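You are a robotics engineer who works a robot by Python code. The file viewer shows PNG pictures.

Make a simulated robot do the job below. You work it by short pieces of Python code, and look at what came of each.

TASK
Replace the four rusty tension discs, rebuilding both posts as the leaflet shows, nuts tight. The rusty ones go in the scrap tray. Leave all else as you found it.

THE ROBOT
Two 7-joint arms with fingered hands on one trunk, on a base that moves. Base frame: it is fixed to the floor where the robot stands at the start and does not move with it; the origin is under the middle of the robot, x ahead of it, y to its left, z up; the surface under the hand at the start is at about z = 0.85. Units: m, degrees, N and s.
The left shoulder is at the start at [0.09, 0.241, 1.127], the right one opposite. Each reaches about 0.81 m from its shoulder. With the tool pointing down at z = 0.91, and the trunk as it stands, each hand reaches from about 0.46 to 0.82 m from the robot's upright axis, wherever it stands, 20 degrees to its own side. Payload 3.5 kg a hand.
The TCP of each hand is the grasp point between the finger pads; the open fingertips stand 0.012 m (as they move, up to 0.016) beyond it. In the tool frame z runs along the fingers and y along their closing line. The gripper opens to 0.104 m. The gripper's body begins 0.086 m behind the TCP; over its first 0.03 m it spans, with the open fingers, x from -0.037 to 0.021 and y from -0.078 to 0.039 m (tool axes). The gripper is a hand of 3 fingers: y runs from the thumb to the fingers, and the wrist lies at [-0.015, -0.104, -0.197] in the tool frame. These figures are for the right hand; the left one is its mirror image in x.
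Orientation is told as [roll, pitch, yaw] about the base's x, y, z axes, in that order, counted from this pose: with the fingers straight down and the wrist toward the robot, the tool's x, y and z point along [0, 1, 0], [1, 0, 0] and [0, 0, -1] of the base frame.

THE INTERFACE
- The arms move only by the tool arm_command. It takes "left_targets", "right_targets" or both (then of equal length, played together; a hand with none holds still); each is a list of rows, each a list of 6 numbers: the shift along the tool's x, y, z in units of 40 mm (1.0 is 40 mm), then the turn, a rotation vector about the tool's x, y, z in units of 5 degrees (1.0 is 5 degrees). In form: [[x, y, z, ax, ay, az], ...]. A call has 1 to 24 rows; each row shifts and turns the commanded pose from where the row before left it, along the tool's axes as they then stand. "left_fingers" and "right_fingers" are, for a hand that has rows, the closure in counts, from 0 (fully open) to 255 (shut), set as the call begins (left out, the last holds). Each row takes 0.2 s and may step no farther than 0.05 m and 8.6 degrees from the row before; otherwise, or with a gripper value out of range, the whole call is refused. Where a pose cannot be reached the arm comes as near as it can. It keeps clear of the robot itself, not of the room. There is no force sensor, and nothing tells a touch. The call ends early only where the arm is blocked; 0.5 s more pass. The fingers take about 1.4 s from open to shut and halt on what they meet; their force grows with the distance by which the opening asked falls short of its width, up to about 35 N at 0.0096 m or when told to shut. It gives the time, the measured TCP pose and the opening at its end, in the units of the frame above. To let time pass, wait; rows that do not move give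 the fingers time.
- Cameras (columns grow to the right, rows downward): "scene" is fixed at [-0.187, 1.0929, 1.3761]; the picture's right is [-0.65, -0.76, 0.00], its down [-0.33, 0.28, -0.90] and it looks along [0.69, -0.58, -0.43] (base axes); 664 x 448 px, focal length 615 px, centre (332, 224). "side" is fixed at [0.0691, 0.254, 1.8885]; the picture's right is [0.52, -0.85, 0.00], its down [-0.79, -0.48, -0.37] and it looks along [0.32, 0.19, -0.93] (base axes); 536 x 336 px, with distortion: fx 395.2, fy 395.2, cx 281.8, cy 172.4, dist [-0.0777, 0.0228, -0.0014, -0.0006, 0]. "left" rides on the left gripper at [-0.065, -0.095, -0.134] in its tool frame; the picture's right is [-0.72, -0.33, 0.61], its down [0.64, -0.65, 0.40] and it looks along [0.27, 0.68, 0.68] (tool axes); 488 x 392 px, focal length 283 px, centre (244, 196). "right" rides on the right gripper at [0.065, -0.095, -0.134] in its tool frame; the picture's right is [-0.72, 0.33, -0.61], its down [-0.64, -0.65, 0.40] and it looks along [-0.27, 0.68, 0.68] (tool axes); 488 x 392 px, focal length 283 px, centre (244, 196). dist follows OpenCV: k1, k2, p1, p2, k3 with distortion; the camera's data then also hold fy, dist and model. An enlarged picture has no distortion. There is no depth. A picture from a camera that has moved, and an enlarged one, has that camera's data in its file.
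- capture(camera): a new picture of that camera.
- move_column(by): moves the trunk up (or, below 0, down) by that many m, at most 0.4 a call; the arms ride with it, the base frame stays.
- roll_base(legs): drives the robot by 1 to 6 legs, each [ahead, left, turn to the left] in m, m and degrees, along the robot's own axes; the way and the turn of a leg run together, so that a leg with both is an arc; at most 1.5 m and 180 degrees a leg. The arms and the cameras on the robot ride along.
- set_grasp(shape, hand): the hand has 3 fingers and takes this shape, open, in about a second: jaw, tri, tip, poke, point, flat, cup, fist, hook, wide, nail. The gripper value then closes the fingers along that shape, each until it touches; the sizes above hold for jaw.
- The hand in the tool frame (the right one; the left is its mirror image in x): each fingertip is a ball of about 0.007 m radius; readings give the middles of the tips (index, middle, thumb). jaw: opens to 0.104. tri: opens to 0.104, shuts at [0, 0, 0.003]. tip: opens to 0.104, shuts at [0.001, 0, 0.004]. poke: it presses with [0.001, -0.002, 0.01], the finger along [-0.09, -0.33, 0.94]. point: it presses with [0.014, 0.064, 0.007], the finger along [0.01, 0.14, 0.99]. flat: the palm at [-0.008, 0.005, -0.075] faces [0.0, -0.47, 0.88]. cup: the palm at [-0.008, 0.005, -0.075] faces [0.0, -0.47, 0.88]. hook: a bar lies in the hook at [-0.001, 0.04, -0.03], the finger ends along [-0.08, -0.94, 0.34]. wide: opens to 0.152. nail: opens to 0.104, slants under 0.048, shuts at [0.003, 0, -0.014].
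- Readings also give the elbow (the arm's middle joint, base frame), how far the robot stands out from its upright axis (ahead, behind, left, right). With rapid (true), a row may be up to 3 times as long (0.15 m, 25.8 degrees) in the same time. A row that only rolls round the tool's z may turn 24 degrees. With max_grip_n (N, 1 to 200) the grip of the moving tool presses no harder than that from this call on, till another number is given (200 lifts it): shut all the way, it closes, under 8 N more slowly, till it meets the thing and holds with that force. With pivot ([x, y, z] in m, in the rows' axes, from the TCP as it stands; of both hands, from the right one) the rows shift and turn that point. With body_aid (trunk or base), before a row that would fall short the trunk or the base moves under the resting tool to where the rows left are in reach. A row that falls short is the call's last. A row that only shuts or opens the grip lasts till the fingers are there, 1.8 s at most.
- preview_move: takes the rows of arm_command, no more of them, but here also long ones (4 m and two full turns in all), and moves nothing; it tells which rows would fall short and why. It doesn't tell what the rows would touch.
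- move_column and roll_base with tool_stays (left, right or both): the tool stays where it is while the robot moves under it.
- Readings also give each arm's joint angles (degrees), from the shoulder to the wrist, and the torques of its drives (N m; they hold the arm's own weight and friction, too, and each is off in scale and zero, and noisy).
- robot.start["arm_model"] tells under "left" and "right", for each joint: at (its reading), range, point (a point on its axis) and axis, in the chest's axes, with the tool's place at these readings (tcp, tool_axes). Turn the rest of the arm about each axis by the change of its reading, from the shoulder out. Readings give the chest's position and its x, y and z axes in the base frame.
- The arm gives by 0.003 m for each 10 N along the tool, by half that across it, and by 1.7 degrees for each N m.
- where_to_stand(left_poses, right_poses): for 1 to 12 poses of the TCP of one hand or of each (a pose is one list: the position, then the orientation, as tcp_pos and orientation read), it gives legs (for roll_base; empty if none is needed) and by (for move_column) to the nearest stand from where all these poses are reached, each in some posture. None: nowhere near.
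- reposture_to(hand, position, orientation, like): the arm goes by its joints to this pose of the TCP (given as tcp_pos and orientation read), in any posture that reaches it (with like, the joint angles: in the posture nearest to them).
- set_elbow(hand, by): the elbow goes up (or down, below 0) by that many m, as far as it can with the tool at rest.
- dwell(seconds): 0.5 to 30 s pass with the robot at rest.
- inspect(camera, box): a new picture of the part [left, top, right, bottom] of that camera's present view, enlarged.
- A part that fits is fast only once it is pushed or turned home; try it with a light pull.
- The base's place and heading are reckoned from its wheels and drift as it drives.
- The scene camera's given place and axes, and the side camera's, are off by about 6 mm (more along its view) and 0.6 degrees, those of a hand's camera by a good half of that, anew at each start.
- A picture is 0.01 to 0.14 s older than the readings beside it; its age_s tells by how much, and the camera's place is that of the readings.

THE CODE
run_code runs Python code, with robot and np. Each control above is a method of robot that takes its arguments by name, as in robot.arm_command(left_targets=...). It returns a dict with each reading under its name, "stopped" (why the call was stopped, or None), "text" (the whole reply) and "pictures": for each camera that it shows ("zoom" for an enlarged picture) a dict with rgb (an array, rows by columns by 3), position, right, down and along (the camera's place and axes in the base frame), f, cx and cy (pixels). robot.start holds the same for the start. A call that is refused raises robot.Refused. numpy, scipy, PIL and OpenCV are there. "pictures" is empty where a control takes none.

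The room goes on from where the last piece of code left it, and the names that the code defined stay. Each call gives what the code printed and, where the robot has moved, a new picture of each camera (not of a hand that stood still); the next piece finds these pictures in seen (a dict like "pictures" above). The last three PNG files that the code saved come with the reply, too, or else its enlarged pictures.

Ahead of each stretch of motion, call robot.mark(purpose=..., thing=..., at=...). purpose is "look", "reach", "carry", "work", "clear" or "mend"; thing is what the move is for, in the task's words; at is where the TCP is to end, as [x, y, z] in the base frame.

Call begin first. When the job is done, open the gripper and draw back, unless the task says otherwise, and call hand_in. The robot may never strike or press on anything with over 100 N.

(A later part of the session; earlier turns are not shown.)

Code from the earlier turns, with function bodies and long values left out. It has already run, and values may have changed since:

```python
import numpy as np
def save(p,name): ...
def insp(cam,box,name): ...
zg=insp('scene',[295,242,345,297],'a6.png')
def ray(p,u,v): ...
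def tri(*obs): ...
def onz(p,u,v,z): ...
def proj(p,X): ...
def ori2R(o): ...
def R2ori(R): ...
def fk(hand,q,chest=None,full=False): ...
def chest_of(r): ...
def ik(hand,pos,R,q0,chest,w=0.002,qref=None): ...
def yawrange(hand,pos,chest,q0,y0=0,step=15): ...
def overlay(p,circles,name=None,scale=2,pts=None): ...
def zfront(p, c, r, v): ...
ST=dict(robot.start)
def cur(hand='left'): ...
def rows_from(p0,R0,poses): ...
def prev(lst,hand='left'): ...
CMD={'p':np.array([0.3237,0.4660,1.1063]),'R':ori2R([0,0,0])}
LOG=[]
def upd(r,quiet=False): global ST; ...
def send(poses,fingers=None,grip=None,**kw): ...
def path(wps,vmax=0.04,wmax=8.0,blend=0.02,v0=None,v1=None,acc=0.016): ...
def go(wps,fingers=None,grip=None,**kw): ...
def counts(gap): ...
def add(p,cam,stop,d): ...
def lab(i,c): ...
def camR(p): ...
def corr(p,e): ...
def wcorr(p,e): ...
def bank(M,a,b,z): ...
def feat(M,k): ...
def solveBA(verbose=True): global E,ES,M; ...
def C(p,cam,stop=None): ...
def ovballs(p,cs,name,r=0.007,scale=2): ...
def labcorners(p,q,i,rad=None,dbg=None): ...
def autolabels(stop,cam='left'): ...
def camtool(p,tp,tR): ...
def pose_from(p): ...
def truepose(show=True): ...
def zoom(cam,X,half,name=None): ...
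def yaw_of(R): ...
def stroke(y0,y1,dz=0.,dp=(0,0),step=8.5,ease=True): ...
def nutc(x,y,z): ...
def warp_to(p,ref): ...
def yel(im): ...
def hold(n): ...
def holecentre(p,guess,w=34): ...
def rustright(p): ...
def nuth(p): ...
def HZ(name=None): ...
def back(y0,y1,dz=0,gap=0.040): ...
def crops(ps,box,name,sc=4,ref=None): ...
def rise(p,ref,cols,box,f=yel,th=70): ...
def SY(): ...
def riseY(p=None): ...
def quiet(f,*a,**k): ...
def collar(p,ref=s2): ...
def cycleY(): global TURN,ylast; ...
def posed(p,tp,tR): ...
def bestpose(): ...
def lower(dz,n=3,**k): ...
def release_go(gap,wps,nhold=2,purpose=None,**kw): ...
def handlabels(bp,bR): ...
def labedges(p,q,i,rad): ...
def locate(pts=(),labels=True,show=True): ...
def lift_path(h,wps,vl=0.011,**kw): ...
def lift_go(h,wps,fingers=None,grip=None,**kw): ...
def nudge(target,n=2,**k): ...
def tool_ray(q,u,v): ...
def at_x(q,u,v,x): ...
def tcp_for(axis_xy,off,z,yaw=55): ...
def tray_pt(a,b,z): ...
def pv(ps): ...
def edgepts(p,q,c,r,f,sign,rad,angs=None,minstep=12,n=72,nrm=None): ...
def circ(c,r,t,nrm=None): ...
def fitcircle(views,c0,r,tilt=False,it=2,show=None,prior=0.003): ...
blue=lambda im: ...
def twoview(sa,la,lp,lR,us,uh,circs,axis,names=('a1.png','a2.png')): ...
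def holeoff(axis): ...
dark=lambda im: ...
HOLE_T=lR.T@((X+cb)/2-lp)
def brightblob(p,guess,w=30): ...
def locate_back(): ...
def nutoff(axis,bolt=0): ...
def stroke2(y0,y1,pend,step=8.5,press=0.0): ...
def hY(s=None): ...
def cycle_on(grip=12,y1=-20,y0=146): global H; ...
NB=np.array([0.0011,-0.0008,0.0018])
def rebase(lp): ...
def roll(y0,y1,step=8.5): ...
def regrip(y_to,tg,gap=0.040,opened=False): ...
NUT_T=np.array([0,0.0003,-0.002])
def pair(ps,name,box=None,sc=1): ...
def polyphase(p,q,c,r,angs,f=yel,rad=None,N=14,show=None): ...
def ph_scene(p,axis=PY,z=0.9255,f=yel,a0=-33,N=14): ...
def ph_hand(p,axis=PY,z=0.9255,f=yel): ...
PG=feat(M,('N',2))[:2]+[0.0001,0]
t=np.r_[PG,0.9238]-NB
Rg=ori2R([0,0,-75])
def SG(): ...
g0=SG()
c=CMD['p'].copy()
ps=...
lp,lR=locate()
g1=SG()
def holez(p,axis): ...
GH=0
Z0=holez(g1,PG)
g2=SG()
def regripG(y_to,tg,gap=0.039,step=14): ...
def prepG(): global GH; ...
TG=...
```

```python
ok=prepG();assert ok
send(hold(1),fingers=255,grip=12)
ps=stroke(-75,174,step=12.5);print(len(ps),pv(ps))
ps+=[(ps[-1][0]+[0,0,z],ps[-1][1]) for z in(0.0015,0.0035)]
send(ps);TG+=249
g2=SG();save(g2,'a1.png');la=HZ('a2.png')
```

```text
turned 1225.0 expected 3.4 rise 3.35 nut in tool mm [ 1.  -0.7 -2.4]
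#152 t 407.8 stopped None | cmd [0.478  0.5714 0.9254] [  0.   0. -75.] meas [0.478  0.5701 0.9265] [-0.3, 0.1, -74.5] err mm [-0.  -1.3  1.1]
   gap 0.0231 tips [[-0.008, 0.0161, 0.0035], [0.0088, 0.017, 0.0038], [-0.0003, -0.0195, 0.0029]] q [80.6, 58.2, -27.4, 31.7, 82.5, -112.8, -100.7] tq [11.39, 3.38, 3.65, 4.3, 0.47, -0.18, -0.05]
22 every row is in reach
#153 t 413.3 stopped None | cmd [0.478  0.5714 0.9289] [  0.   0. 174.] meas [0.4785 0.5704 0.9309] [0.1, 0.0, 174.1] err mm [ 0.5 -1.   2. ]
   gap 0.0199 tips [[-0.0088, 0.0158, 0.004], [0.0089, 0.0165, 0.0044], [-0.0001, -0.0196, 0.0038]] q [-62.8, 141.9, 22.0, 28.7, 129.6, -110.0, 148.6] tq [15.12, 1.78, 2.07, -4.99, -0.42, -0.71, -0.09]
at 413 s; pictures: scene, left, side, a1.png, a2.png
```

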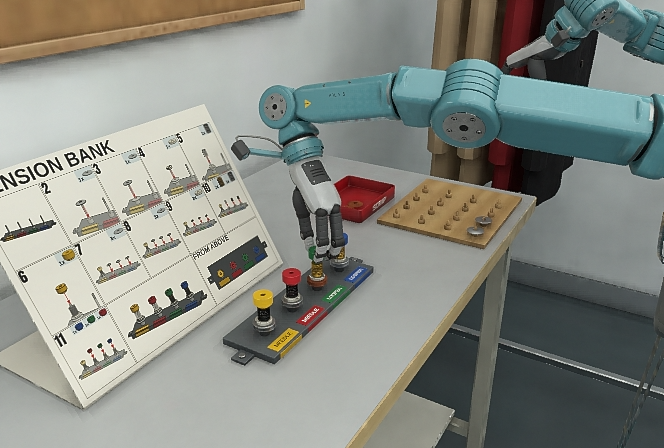

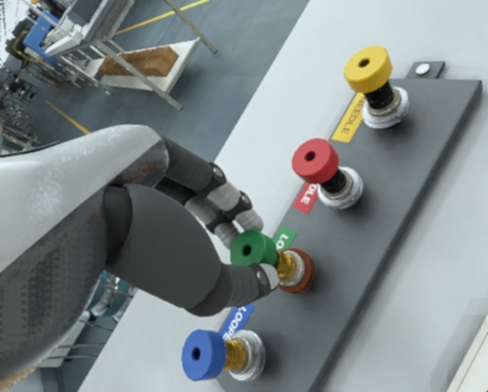

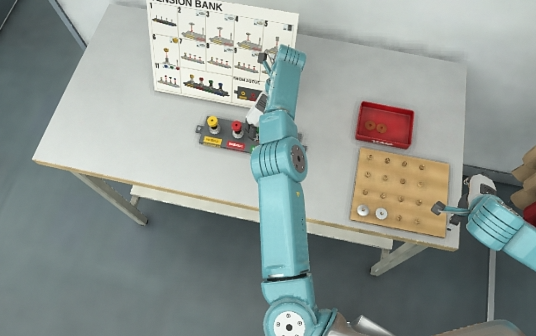

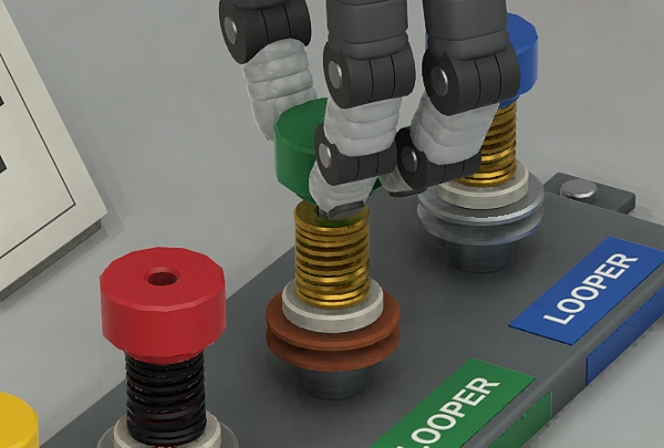

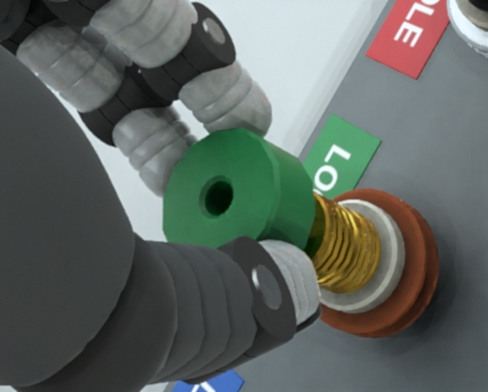

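```python
import inspect as _i
s=robot.capture(camera='scene')['pictures']['scene'];save(s,'a1.png')
sg=SG();save(sg,'a2.png')
l=robot.capture(camera='left')['pictures']['left'];save(l,'a3.png')
for a in (-0.045,0.015,0.08,0.14,0.20): print(a,bank(M,a,-0.11,0.85))
print(NUT_T,HOLE_T,GH,Z0,M)
```

```text
-0.045 [0.3137 0.7089 0.85  ]
0.015 [0.3336 0.6523 0.85  ]
0.08 [0.3552 0.591  0.85  ]
0.14 [0.3752 0.5344 0.85  ]
0.2 [0.3951 0.4778 0.85  ]
[ 0.      0.0003 -0.002 ] [0.     0.001  0.0066] 3.4027777777777777 0.298 {'x': np.float64(0.4323619842793169), 'y': np.float64(0.7030006633610522), 'h': np.float64(0.33896686520259295), 'zp': np.float64(0.8622980143881078), 'sp': np.float64(0.07019424112222263), 'lb': np.float64(0.031813174126915415), 'lw': np.float64(0.05224503093914513), 'lh': np.float64(0.018134832231235593), 'zn': np.float64(0.925754195465343), 'ab': np.float64(0.052181409258111586), 'zb': np.float64(0.8578614090695434), 'px': np.float64(0.5941223979172854), 'py': np.float64(0.2758590944569477), 'ph': np.float64(0.3474303987979831), 'pz': np.float64(0.876436695131794), 'pa': np.float64(0.05007937357408812), 'pb': np.float64(0.0540241142583171)}
at 413 s; pictures: a1.png, a2.png, a3.png
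```

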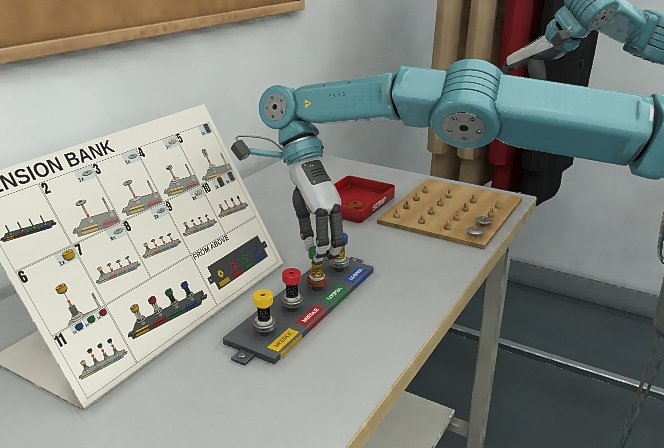

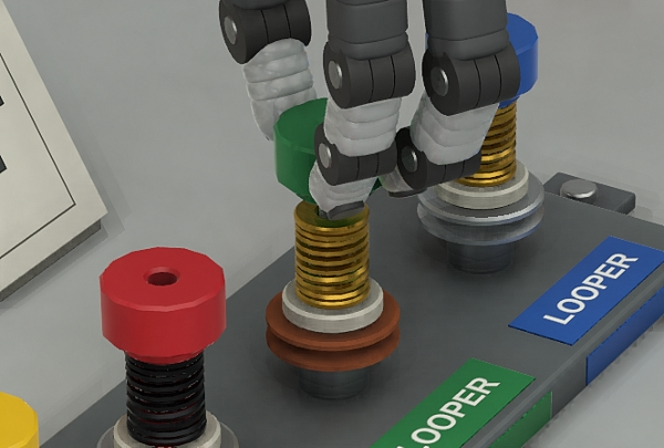

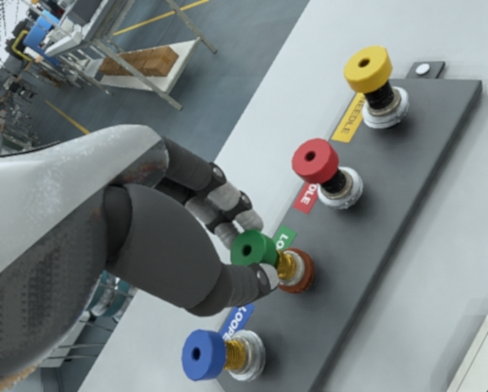

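```python
GN=bank(M,0.08,-0.11,0.85);GS=bank(M,0.14,-0.11,0.85);GW=bank(M,0.015,-0.11,0.85)
tgt=np.r_[GN[:2]-NB[:2],0.869]
robot.mark(purpose='carry',thing='green nut',at=[float(x) for x in tgt])
c=CMD['p'].copy()
mid=np.r_[c[:2]+(tgt[:2]-c[:2])*0.55,0.957]
ps=lift_path(0.022,[(mid,112,0.03),(np.r_[tgt[:2],0.925],68,0.03),(tgt,55)],wmax=8.4)
print(len(ps),pv(ps))
for p,R in ps: print(np.round(p,4),round(yaw_of(R),1))
```

```text
20 every row is in reach
[0.478  0.5714 0.932 ] 174.0
[0.478  0.5714 0.9394] 174.0
[0.478  0.5714 0.9509] 174.0
[0.4737 0.5721 0.9513] 170.1
[0.466  0.5734 0.952 ] 163.0
[0.457  0.5749 0.9528] 154.8
[0.448  0.5763 0.9536] 146.6
[0.439  0.5778 0.9544] 138.4
[0.4301 0.5793 0.9548] 130.3
[0.4215 0.5807 0.9543] 122.1
[0.4131 0.5821 0.9531] 113.8
[0.4025 0.5838 0.9504] 105.7
[0.3916 0.5856 0.9461] 97.5
[0.3811 0.5873 0.9405] 89.3
[0.3716 0.5889 0.9341] 81.1
[0.3642 0.5901 0.9269] 72.9
[0.3567 0.5914 0.9134] 65.6
[0.3541 0.5918 0.8911] 60.1
[0.3541 0.5918 0.8759] 56.6
[0.3541 0.5918 0.869 ] 55.0
at 413 s; pictures: scene, side
```

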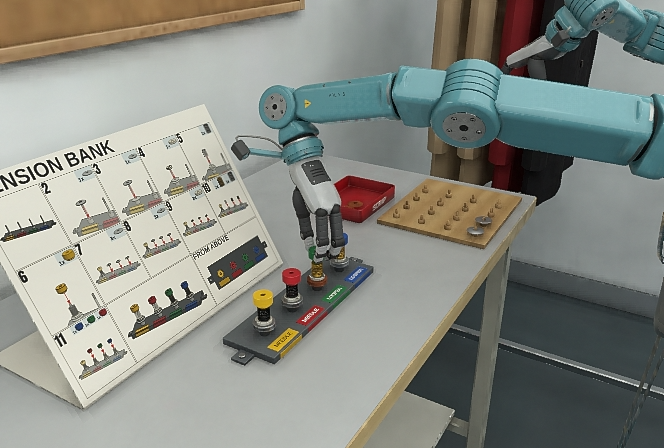

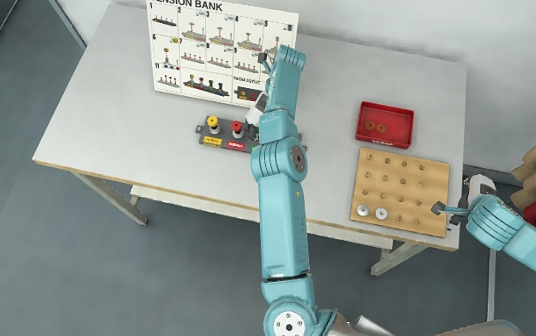

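```python
mid=np.r_[c[:2]+(tgt[:2]-c[:2])*0.55,0.958]
lift_go(0.027,[(mid,112,0.03),(np.r_[tgt[:2],0.925],68,0.03),(tgt,55)],wmax=8.4)
lp,lR=locate()
sa=zoom('scene',np.r_[GN[:2],0.865],40,'a1.png');la=HZ('a2.png');sg=SG();save(sg,'a3.png')
```

```text
rows 21
#154 t 418.0 stopped None | cmd [0.3541 0.5918 0.869 ] [ 0.  0. 55.] meas [0.3547 0.5892 0.8735] [0.2, 0.2, 55.6] err mm [ 0.6 -2.6  4.5]
   gap 0.0214 tips [[-0.0088, 0.0158, 0.004], [0.0089, 0.016, 0.0028], [-0.0012, -0.0191, 0.0022]] q [27.3, 119.7, -53.1, 120.8, 49.1, -42.7, 102.4] tq [3.63, 8.61, 5.63, -1.74, -0.48, -0.12, -0.02]
   located [0.3543 0.5891 0.8712] [ 0.27  0.17 55.53] sd mm [0.09 0.09 0.16] edges 11 rms 0.5 loc-cmd mm [ 0.23 -2.71  2.24]
at 418 s; pictures: scene, left, side, a1.png, a2.png, a3.png
```

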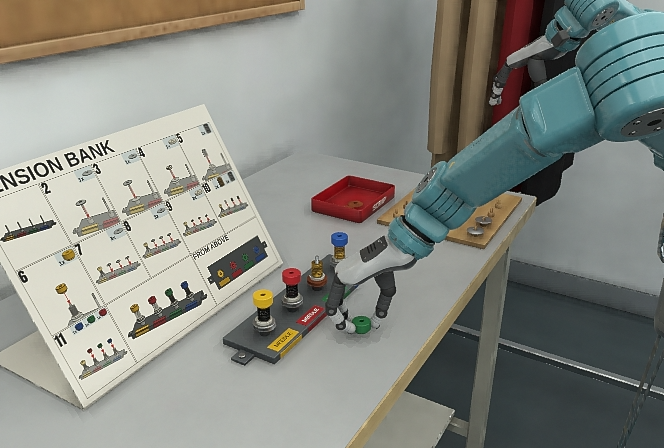

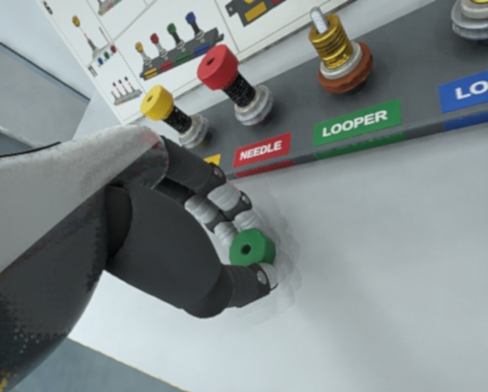

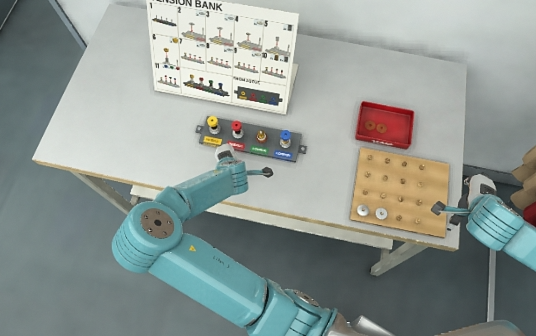

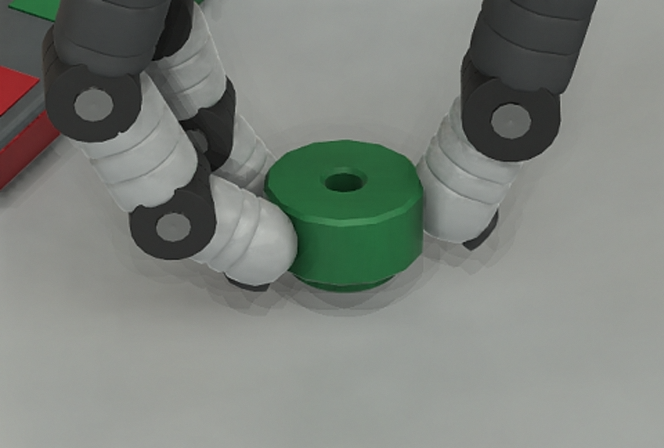

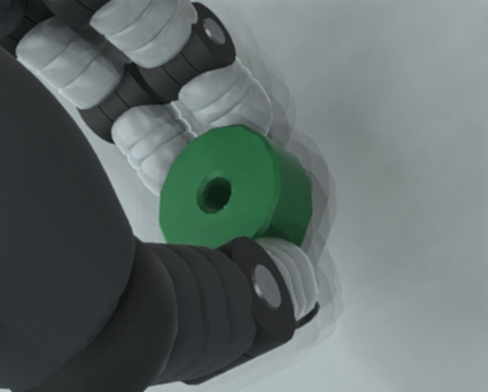

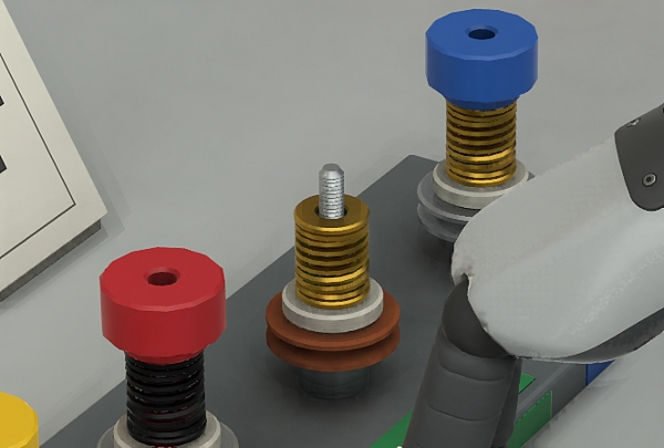

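```python
X=twoview(sa,la,lp,lR,(344,180.5),(213.5,192.5),[(0,0.0125),(-0.017,0.010)],GN[:2])
```

```text
centre [0.354  0.5898 0.8741] miss mm 0.09 tool [ 0.71  0.46 -2.87] off axis mm [-1.18 -1.13]
at 418 s; pictures: a1.png, a2.png
```

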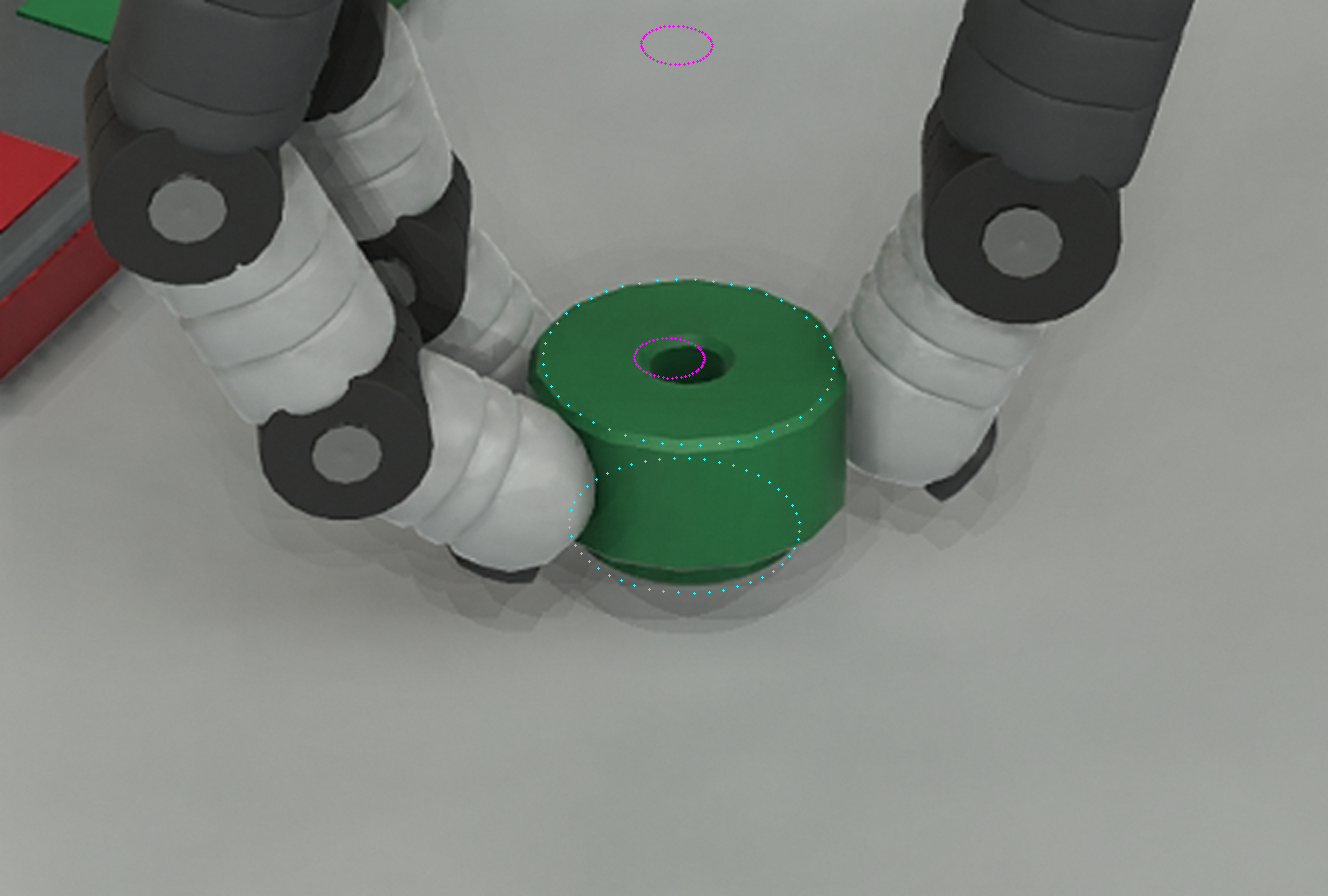

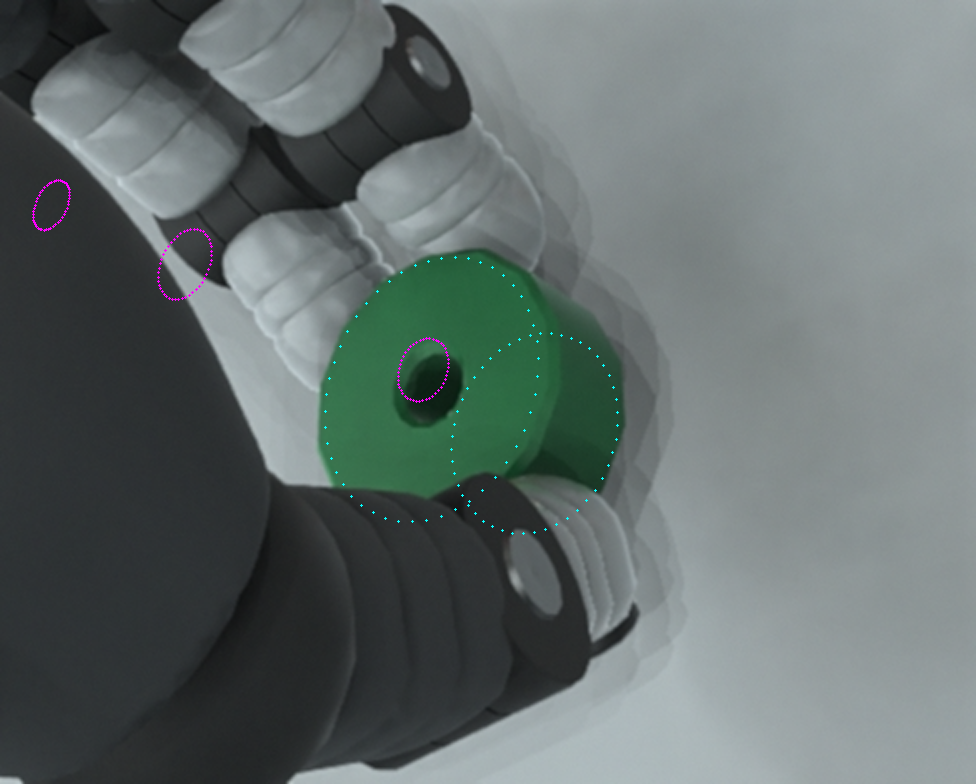

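```python
robot.mark(purpose='carry',thing='green nut',at=[float(x) for x in CMD['p']+[0,0,-0.007]])
lower(0.0070)
lp,lR=locate()
sa=zoom('scene',np.r_[GN[:2],0.865],40,'a1.png');la=HZ('a2.png')
print('nut top via tool offset',lp+lR@np.array([0.00071,0.00046,-0.00287]))
print(holecentre(sa,(344,240),20),holecentre(la,(218,192)))
```

```text
#155 t 419.1 stopped None | cmd [0.3541 0.5918 0.862 ] [ 0.  0. 55.] meas [0.3541 0.5896 0.8643] [0.1, 0.1, 55.1] err mm [-0.  -2.2  2.3]
   gap 0.0214 tips [[-0.0088, 0.0158, 0.004], [0.0089, 0.016, 0.0028], [-0.0012, -0.0191, 0.0022]] q [27.3, 118.6, -53.8, 120.3, 47.6, -42.4, 102.8] tq [2.84, 8.5, 5.79, -2.22, -0.28, -0.15, -0.14]
   located [0.3546 0.5901 0.8642] [ 0.21  0.14 55.14] sd mm [0.08 0.09 0.15] edges 11 rms 0.57 loc-cmd mm [ 0.48 -1.71  2.23]
nut top via tool offset [0.3543 0.5909 0.8671]
[339.6673 223.9422] [215.1076 195.5299]
at 419 s; pictures: scene, left, side, a1.png, a2.png
```

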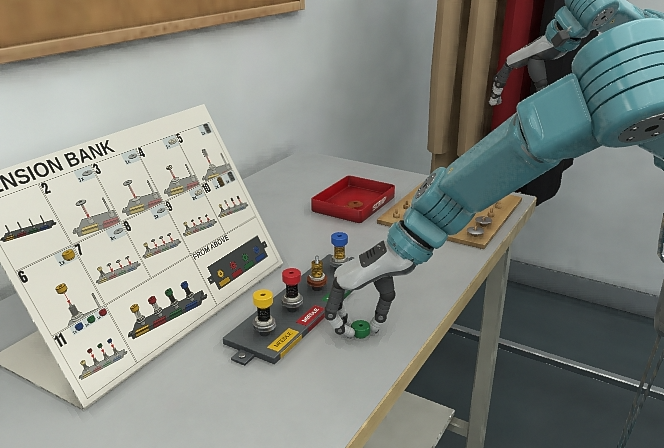

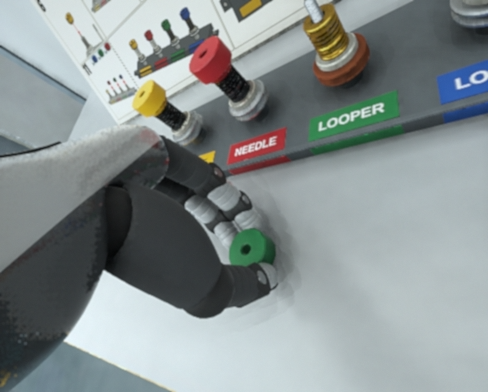

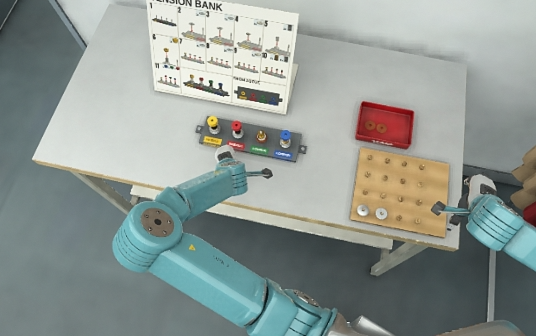

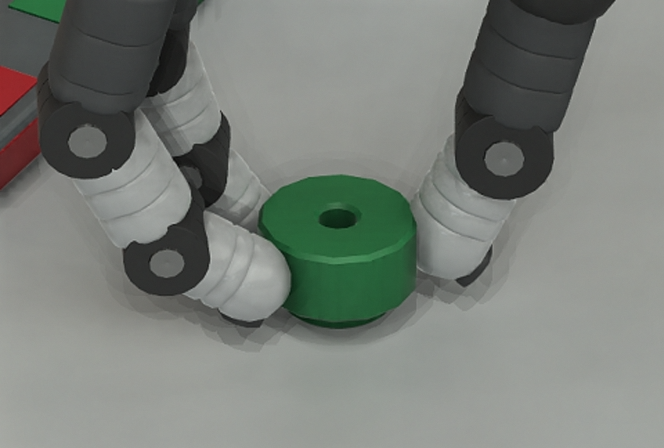

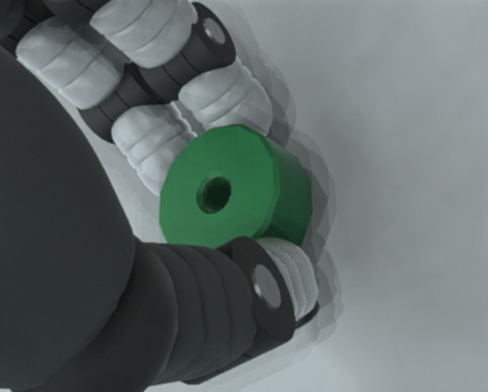

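```python
GN_true=(lp+lR@np.array([0.00071,0.00046,-0.00287]))[:2]
robot.mark(purpose='clear',thing='green nut',at=[float(x) for x in CMD['p']])
send(hold(2),fingers=counts(0.040))
tgt=np.r_[PG,0.9045]-NB
robot.mark(purpose='reach',thing='spring of the green post',at=[float(x) for x in tgt])
c=CMD['p'].copy()
ps=lift_path(0.022,[(np.r_[c[:2]+(tgt[:2]-c[:2])*0.2,0.952],55,0.03),(np.r_[tgt[:2],0.956],55,0.02),(tgt,55)])
print(len(ps),pv(ps))
for p,R in ps: print(np.round(p,4))
```

```text
#156 t 420.4 stopped None | cmd [0.3541 0.5918 0.862 ] [ 0.  0. 55.] meas [0.354  0.5897 0.8641] [0.2, 0.1, 55.1] err mm [-0.1 -2.1  2.1]
   gap 0.0402 tips [[-0.0084, 0.0259, 0.0037], [0.0087, 0.0262, 0.0038], [-0.0012, -0.0282, 0.0026]] q [27.2, 118.6, -53.8, 120.2, 47.6, -42.4, 102.8] tq [3.33, 8.66, 5.95, -2.13, -0.43, -0.07, -0.07]
11 every row is in reach
[0.3541 0.5918 0.8651]
[0.3541 0.5918 0.8725]
[0.3541 0.5918 0.884 ]
[0.3603 0.5908 0.901 ]
[0.3721 0.5888 0.9316]
[0.4023 0.5839 0.9526]
[0.4403 0.5776 0.9545]
[0.4731 0.5722 0.9508]
[0.478  0.5714 0.9267]
[0.478  0.5714 0.9102]
[0.478  0.5714 0.9027]
at 420 s; pictures: scene, left, side
```

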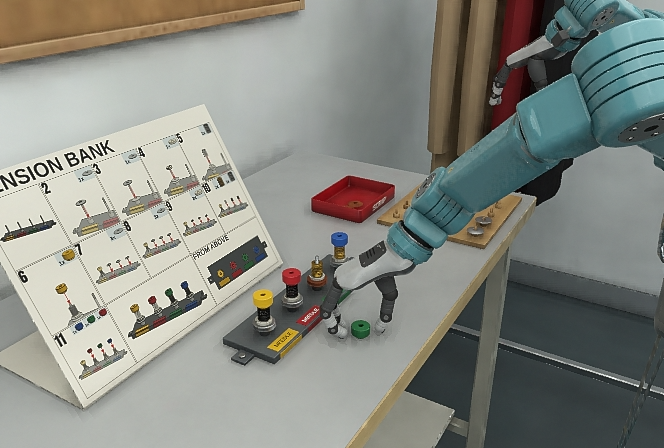

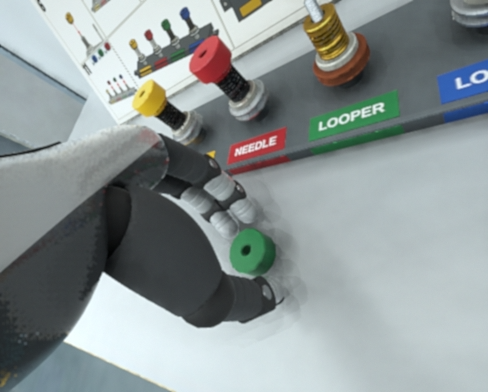

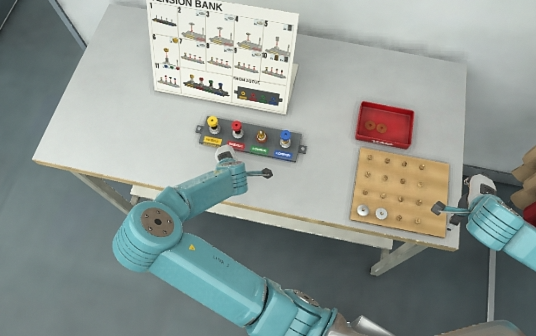

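```python
ps=lift_path(0.022,[(np.r_[c[:2]+(tgt[:2]-c[:2])*0.2,0.956],55,0.03),(np.r_[tgt[:2],0.958],55,0.02),(tgt,55)],vmax=0.034)
send(ps)
lp,lR=locate()
print('axis in tool mm',np.round(lR.T@(np.r_[PG,0.9045]-lp)*1000,2))
sa=SG();save(sa,'a1.png');la=HZ('a2.png')
```

```text
#157 t 423.2 stopped None | cmd [0.478  0.5714 0.9027] [ 0.  0. 55.] meas [0.4785 0.5687 0.9052] [-0.1, -0.2, 55.3] err mm [ 0.5 -2.7  2.5]
   gap 0.0403 tips [[-0.0084, 0.0259, 0.0037], [0.0087, 0.0262, 0.0038], [-0.0012, -0.0282, 0.0026]] q [-8.5, 118.0, -7.7, 103.8, 66.8, -50.0, 93.6] tq [8.39, 7.97, 6.2, -2.94, -0.51, 0.11, -0.03]
   located [0.4791 0.5686 0.9047] [-0.1  -0.08 55.16] sd mm [0.07 0.08 0.2 ] edges 8 rms 0.38 loc-cmd mm [ 1.04 -2.8   2.03]
axis in tool mm [1.09 1.68 0.23]
at 423 s; pictures: scene, left, side, a1.png, a2.png
```

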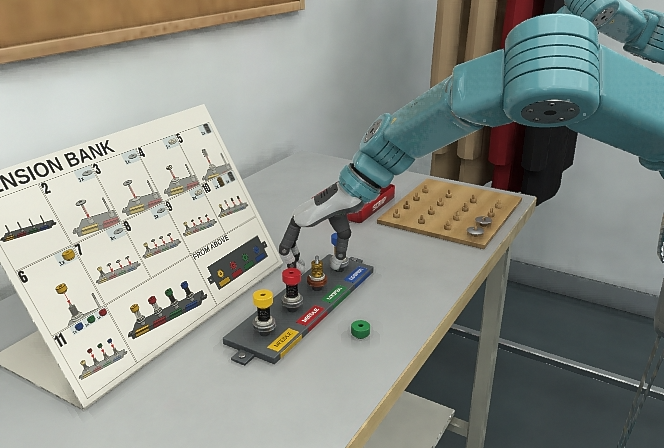

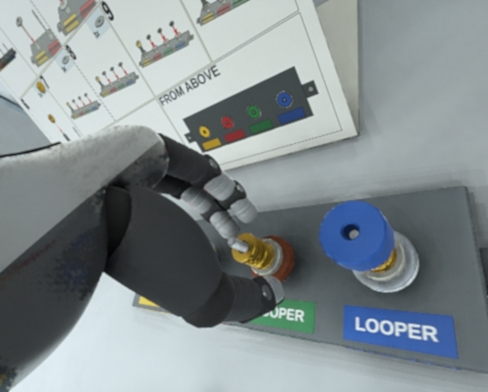

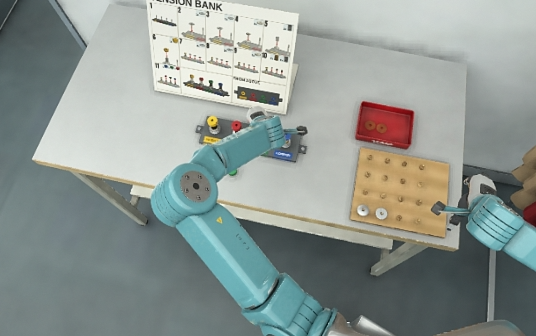

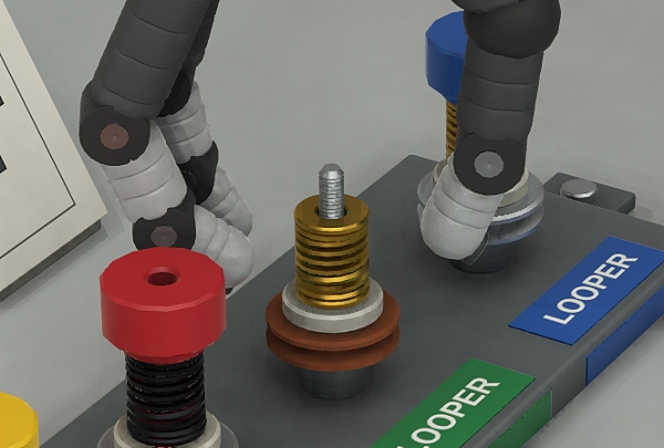

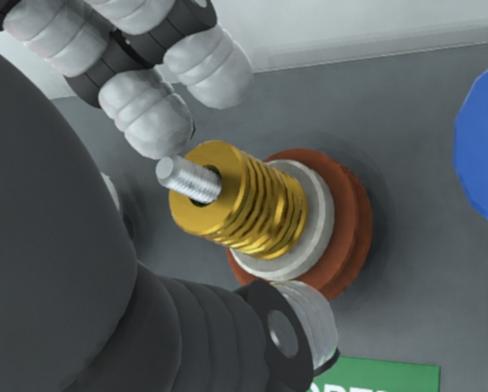

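```python
robot.mark(purpose='reach',thing='spring of the green post',at=[float(x) for x in np.r_[PG,0.9045]])
d=np.array([0,0.0012,-0.0001])
send([(CMD['p']+d*u,CMD['R']) for u in (0.8,1,1,1)],fingers=counts(0.010),grip=6)
lp,lR=locate()
print('axis in tool mm',np.round(lR.T@(np.r_[PG,0.9045]-lp)*1000,2))
sa=SG();save(sa,'a1.png');la=HZ('a2.png')
```

```text
#158 t 424.5 stopped None | cmd [0.478  0.5726 0.9026] [ 0.  0. 55.] meas [0.479  0.5698 0.9046] [-0.1, -0.2, 55.3] err mm [ 1.  -2.8  2. ]
   gap 0.0146 tips [[-0.0092, 0.0139, 0.004], [0.009, 0.0123, 0.004], [-0.0004, -0.0147, 0.0029]] q [-8.7, 117.9, -7.5, 103.5, 66.9, -49.9, 93.3] tq [8.58, 8.93, 5.95, -3.58, -0.41, 0.03, -0.12]
   located [0.4797 0.57   0.9046] [-0.15 -0.08 55.17] sd mm [0.07 0.05 0.13] edges 13 rms 0.5 loc-cmd mm [ 1.65 -2.65  1.96]
axis in tool mm [0.82 0.22 0.06]
at 425 s; pictures: scene, left, side, a1.png, a2.png
```

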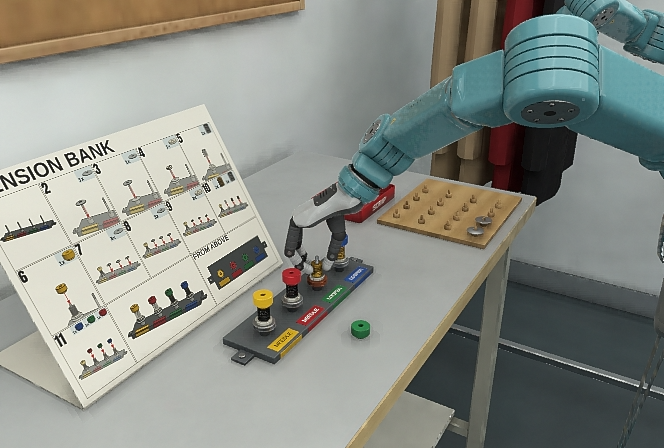

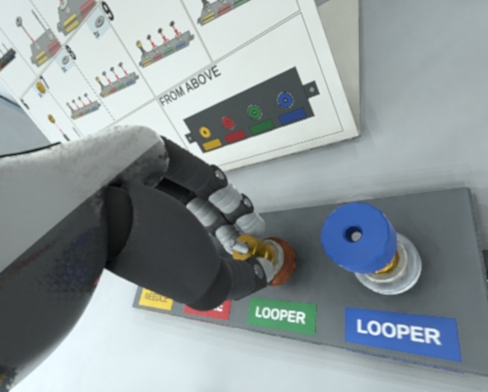

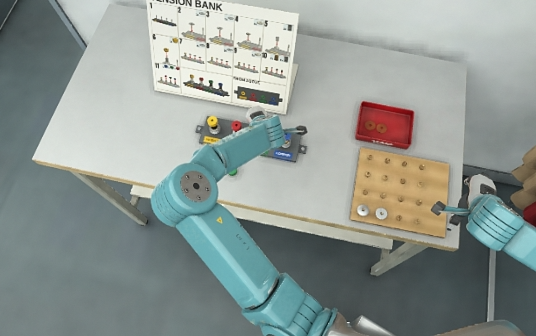

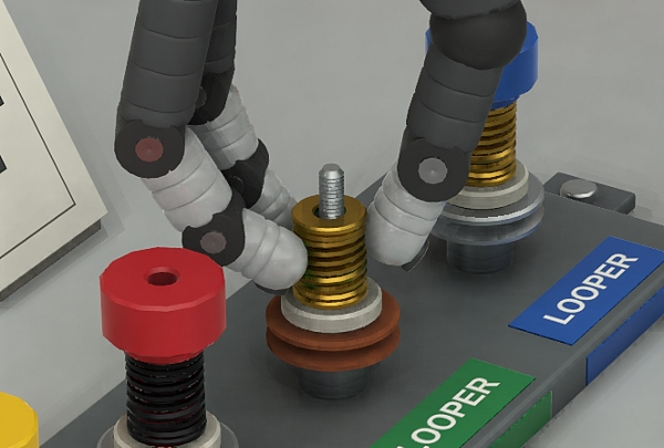

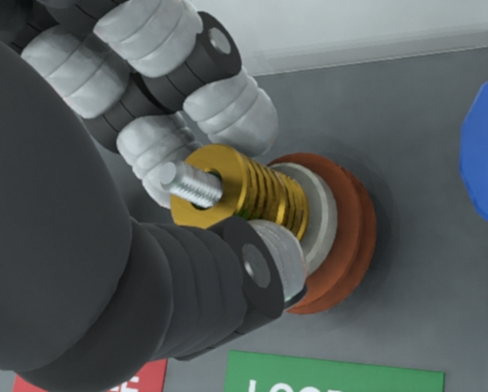

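```python
for i,l in enumerate(LOG):
    if l['gap']<0.0185: print(i,l['t'],l['gap'],np.round(l['cp'],4),np.round(l['tips']*1000,1).tolist())
```

```text
4 10.8 0.0169 [0.4314 0.7036 0.9228] [[-8.4, 15.5, 3.7], [8.7, 15.8, 3.0], [0.7, -18.4, 2.6]]
13 43.0 0.0178 [0.4314 0.7036 0.9258] [[-9.1, 16.4, 4.1], [10.6, 15.9, 3.8], [-0.1, -18.5, 3.5]]
34 106.2 0.0109 [0.4307 0.7041 0.9022] [[-8.6, 11.9, 3.6], [8.3, 11.8, 4.0], [0.6, -15.8, 3.1]]
35 109.4 0.0105 [0.3552 0.591  0.869 ] [[-9.6, 12.9, 4.1], [9.8, 9.6, 4.3], [0.0, -12.6, 2.6]]
36 110.1 0.0105 [0.3552 0.591  0.8652] [[-9.6, 12.9, 4.1], [9.8, 9.6, 4.3], [0.0, -12.6, 2.6]]
40 117.1 0.016 [0.432  0.7029 0.89  ] [[-8.7, 14.5, 3.8], [8.5, 16.5, 4.8], [0.3, -15.8, 2.9]]
41 118.6 0.0 [0.432  0.7029 0.918 ] [[-8.9, 4.7, 4.7], [8.1, 7.1, 4.5], [-0.4, -8.7, 2.4]]
45 124.7 0.017 [0.4293 0.7046 0.8752] [[-3.9, 15.9, -12.7], [8.7, -2.9, -50.9], [-1.9, -18.3, -15.1]]
46 125.9 0.017 [0.4293 0.7046 0.9002] [[-3.9, 15.9, -12.7], [9.6, -3.1, -56.8], [-2.4, -18.4, -14.8]]
47 128.8 0.017 [0.311  0.711  0.8465] [[-3.9, 15.9, -12.7], [9.6, -3.1, -56.8], [-2.4, -18.4, -14.8]]
48 129.7 0.017 [0.311  0.711  0.8439] [[-3.9, 15.9, -12.7], [9.6, -3.1, -56.8], [-2.4, -18.4, -14.8]]
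82 202.1 0.0169 [0.3101 0.7115 0.8432] [[-3.0, 15.4, -13.3], [8.7, -4.2, -55.1], [-2.9, -18.4, -15.1]]
83 202.9 0.0168 [0.3101 0.7115 0.8522] [[-3.0, 15.4, -13.3], [8.5, -3.0, -57.4], [-2.9, -17.9, -14.4]]
84 205.6 0.0168 [0.4302 0.7059 0.9173] [[-3.0, 15.4, -13.3], [8.5, -3.0, -57.4], [-3.3, -17.0, -16.1]]
85 207.0 0.0168 [0.4302 0.7059 0.9013] [[-3.0, 15.4, -13.3], [8.5, -3.0, -57.4], [-3.3, -17.0, -16.1]]
86 208.5 0.0163 [0.4299 0.7061 0.8753] [[-3.5, 16.0, -13.4], [8.5, -3.0, -57.4], [-3.4, -18.3, -14.0]]
91 217.2 0.0127 [0.3561 0.59   0.8658] [[-8.9, 12.8, 4.2], [8.2, 12.1, 3.6], [-0.6, -14.2, 2.4]]
92 219.9 0.0128 [0.4309 0.7031 0.9398] [[-7.9, 13.0, 3.8], [8.2, 12.1, 3.6], [-0.6, -14.2, 2.4]]
93 221.4 0.0128 [0.4304 0.703  0.9238] [[-7.9, 13.0, 3.8], [8.2, 12.1, 3.6], [-0.6, -14.2, 2.4]]
94 222.8 0.0115 [0.4304 0.703  0.9024] [[-8.5, 11.8, 4.1], [9.1, 11.3, 3.0], [-0.3, -15.8, 2.8]]
129 334.0 0.0177 [0.4314 0.7038 0.922 ] [[-9.0, 16.0, 4.3], [7.6, 14.9, 4.3], [-2.0, -17.3, 2.1]]
130 334.7 0.0177 [0.4314 0.7038 0.922 ] [[-9.0, 16.0, 4.3], [6.9, 15.4, 3.9], [-1.3, -18.5, 1.4]]
131 335.7 0.0174 [0.4314 0.7038 0.922 ] [[-9.0, 16.0, 4.3], [8.0, 14.6, 3.8], [-1.3, -18.5, 1.4]]
132 336.7 0.0175 [0.4314 0.7038 0.922 ] [[-8.9, 16.0, 3.8], [8.0, 14.6, 3.8], [-1.0, -19.1, 2.9]]
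133 337.6 0.018 [0.4314 0.7038 0.922 ] [[-8.9, 16.0, 3.8], [10.9, 14.0, 3.5], [-3.1, -17.6, 3.1]]
134 338.5 0.0172 [0.4314 0.7038 0.922 ] [[-7.9, 16.8, 3.8], [10.9, 14.0, 3.5], [-3.7, -16.7, 1.9]]
158 424.5 0.0146 [0.478  0.5726 0.9026] [[-9.2, 13.9, 4.0], [9.0, 12.3, 4.0], [-0.4, -14.7, 2.9]]
at 425 s; pictures: none, as the robot has not moved
```

```python
tgt=np.r_[GS[:2]-NB[:2],0.869]
robot.mark(purpose='carry',thing='spring of the green post',at=[float(x) for x in tgt])
c=CMD['p'].copy()
send([(c+[-0.0003*min(1,z/0.008),0,z],CMD['R']) for z in (0.002,0.007,0.015,0.023)])
lp,lR=locate()
print('axis in tool mm',np.round(lR.T@(np.r_[PG,lp[2]]-lp)*1000,2))
sa=zoom('scene',np.r_[PG,0.915],50,'a1.png');la=HZ('a2.png')
```

```text
#159 t 425.9 stopped None | cmd [0.4777 0.5726 0.9256] [ 0.  0. 55.] meas [0.4789 0.5719 0.9287] [-0.1, -0.1, 55.3] err mm [ 1.2 -0.7  3.1]
   gap 0.0139 tips [[-0.0096, 0.0122, 0.0036], [0.0077, 0.0115, 0.0029], [0.0003, -0.0132, 0.0026]] q [-4.9, 119.7, -9.3, 103.6, 70.7, -50.3, 90.3] tq [7.74, 8.78, 5.72, -4.76, -0.66, -0.28, -0.18]
   located [0.4787 0.5711 0.9274] [-0.16 -0.02 55.18] sd mm [0.1  0.06 0.14] edges 12 rms 0.31 loc-cmd mm [ 0.94 -1.5   1.78]
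axis in tool mm [-0.67 -0.14  0.  ]
at 426 s; pictures: scene, left, side, a1.png, a2.png
```

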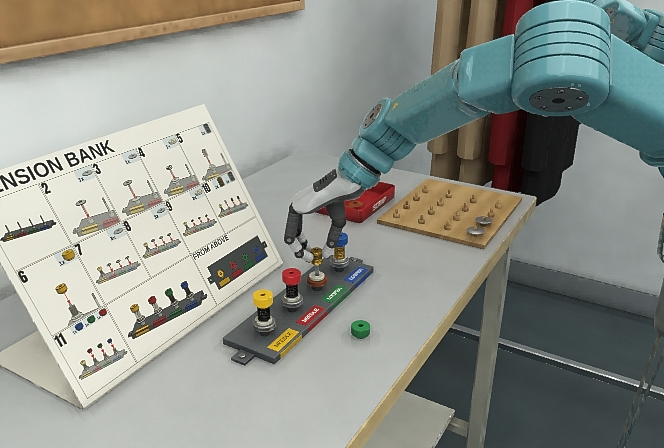

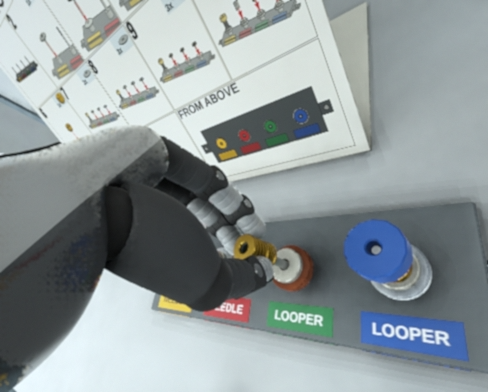

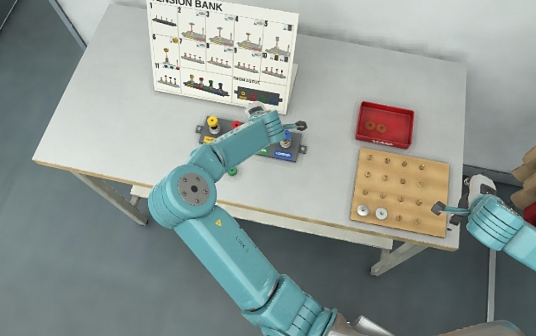

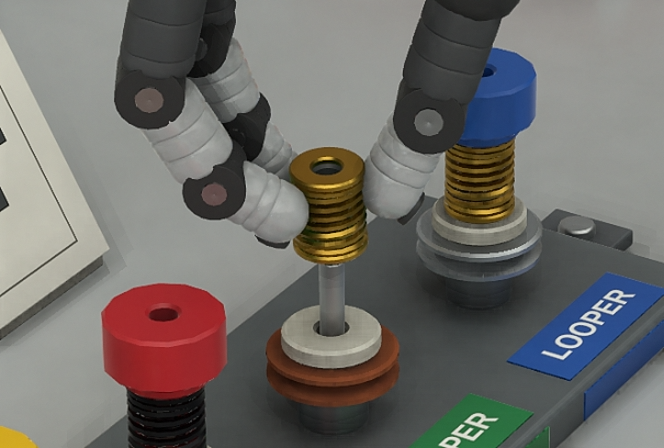

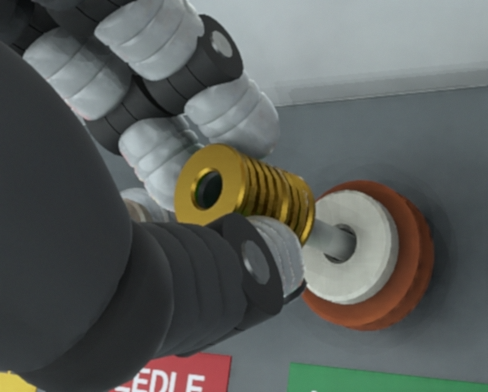

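```python
c=CMD['p'].copy()
lift_go(0.021,[(np.r_[c[:2]+(tgt[:2]-c[:2])*0.5,0.956],55,0.03),(np.r_[tgt[:2],0.925],55,0.03),(tgt,55)],vmax=0.03)
lp,lR=locate()
sa=zoom('scene',np.r_[GS[:2],0.865],40,'a1.png');la=HZ('a2.png')
```

```text
rows 11
#160 t 428.5 stopped None | cmd [0.3741 0.5352 0.869 ] [ 0.  0. 55.] meas [0.3724 0.536  0.8714] [-0.1, -0.2, 55.3] err mm [-1.7  0.8  2.4]
   gap 0.0123 tips [[-0.008, 0.0123, 0.0039], [0.0091, 0.0132, 0.0045], [0.0001, -0.0135, 0.0023]] q [19.9, 117.2, -41.6, 127.8, 47.0, -52.6, 110.3] tq [4.09, 7.75, 6.07, -2.14, -0.61, -0.11, 0.02]
   located [0.3735 0.5346 0.871 ] [-0.06 -0.11 55.24] sd mm [0.09 0.1  0.16] edges 10 rms 0.32 loc-cmd mm [-0.57 -0.59  2.03]
at 428 s; pictures: scene, left, side, a1.png, a2.png
```

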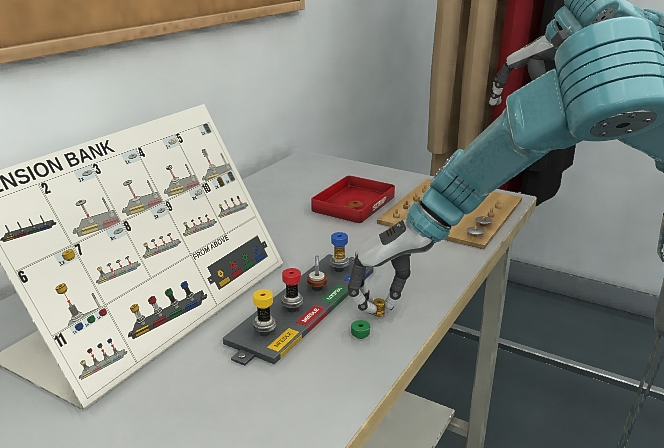

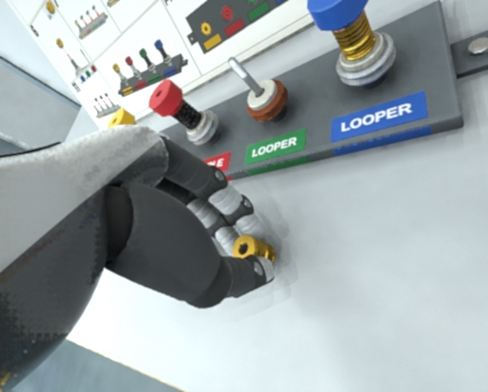

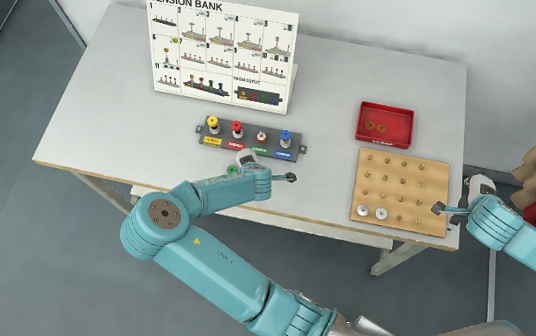

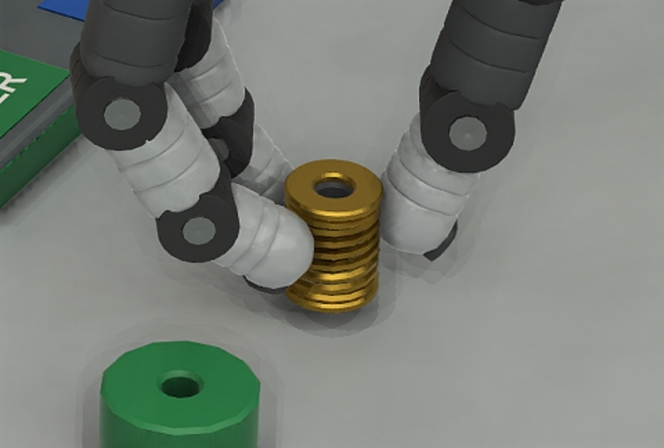

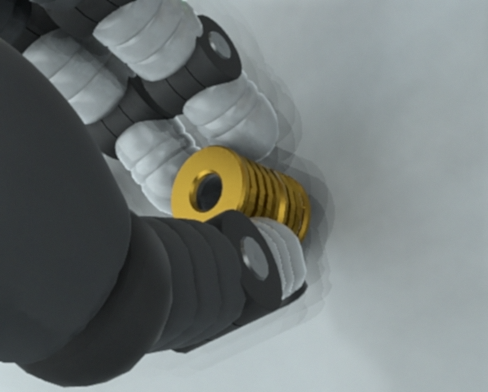

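```python
X=twoview(sa,la,lp,lR,(334,184.5),(205,190.5),[(0,0.008),(-0.022,0.008)],GS[:2])
SPR_T=lR.T@(X-lp)
```

```text
centre [0.3731 0.5362 0.8755] miss mm 0.37 tool [ 1.29  1.1  -4.5 ] off axis mm [-2.12  1.85]
at 428 s; pictures: a1.png, a2.png
```

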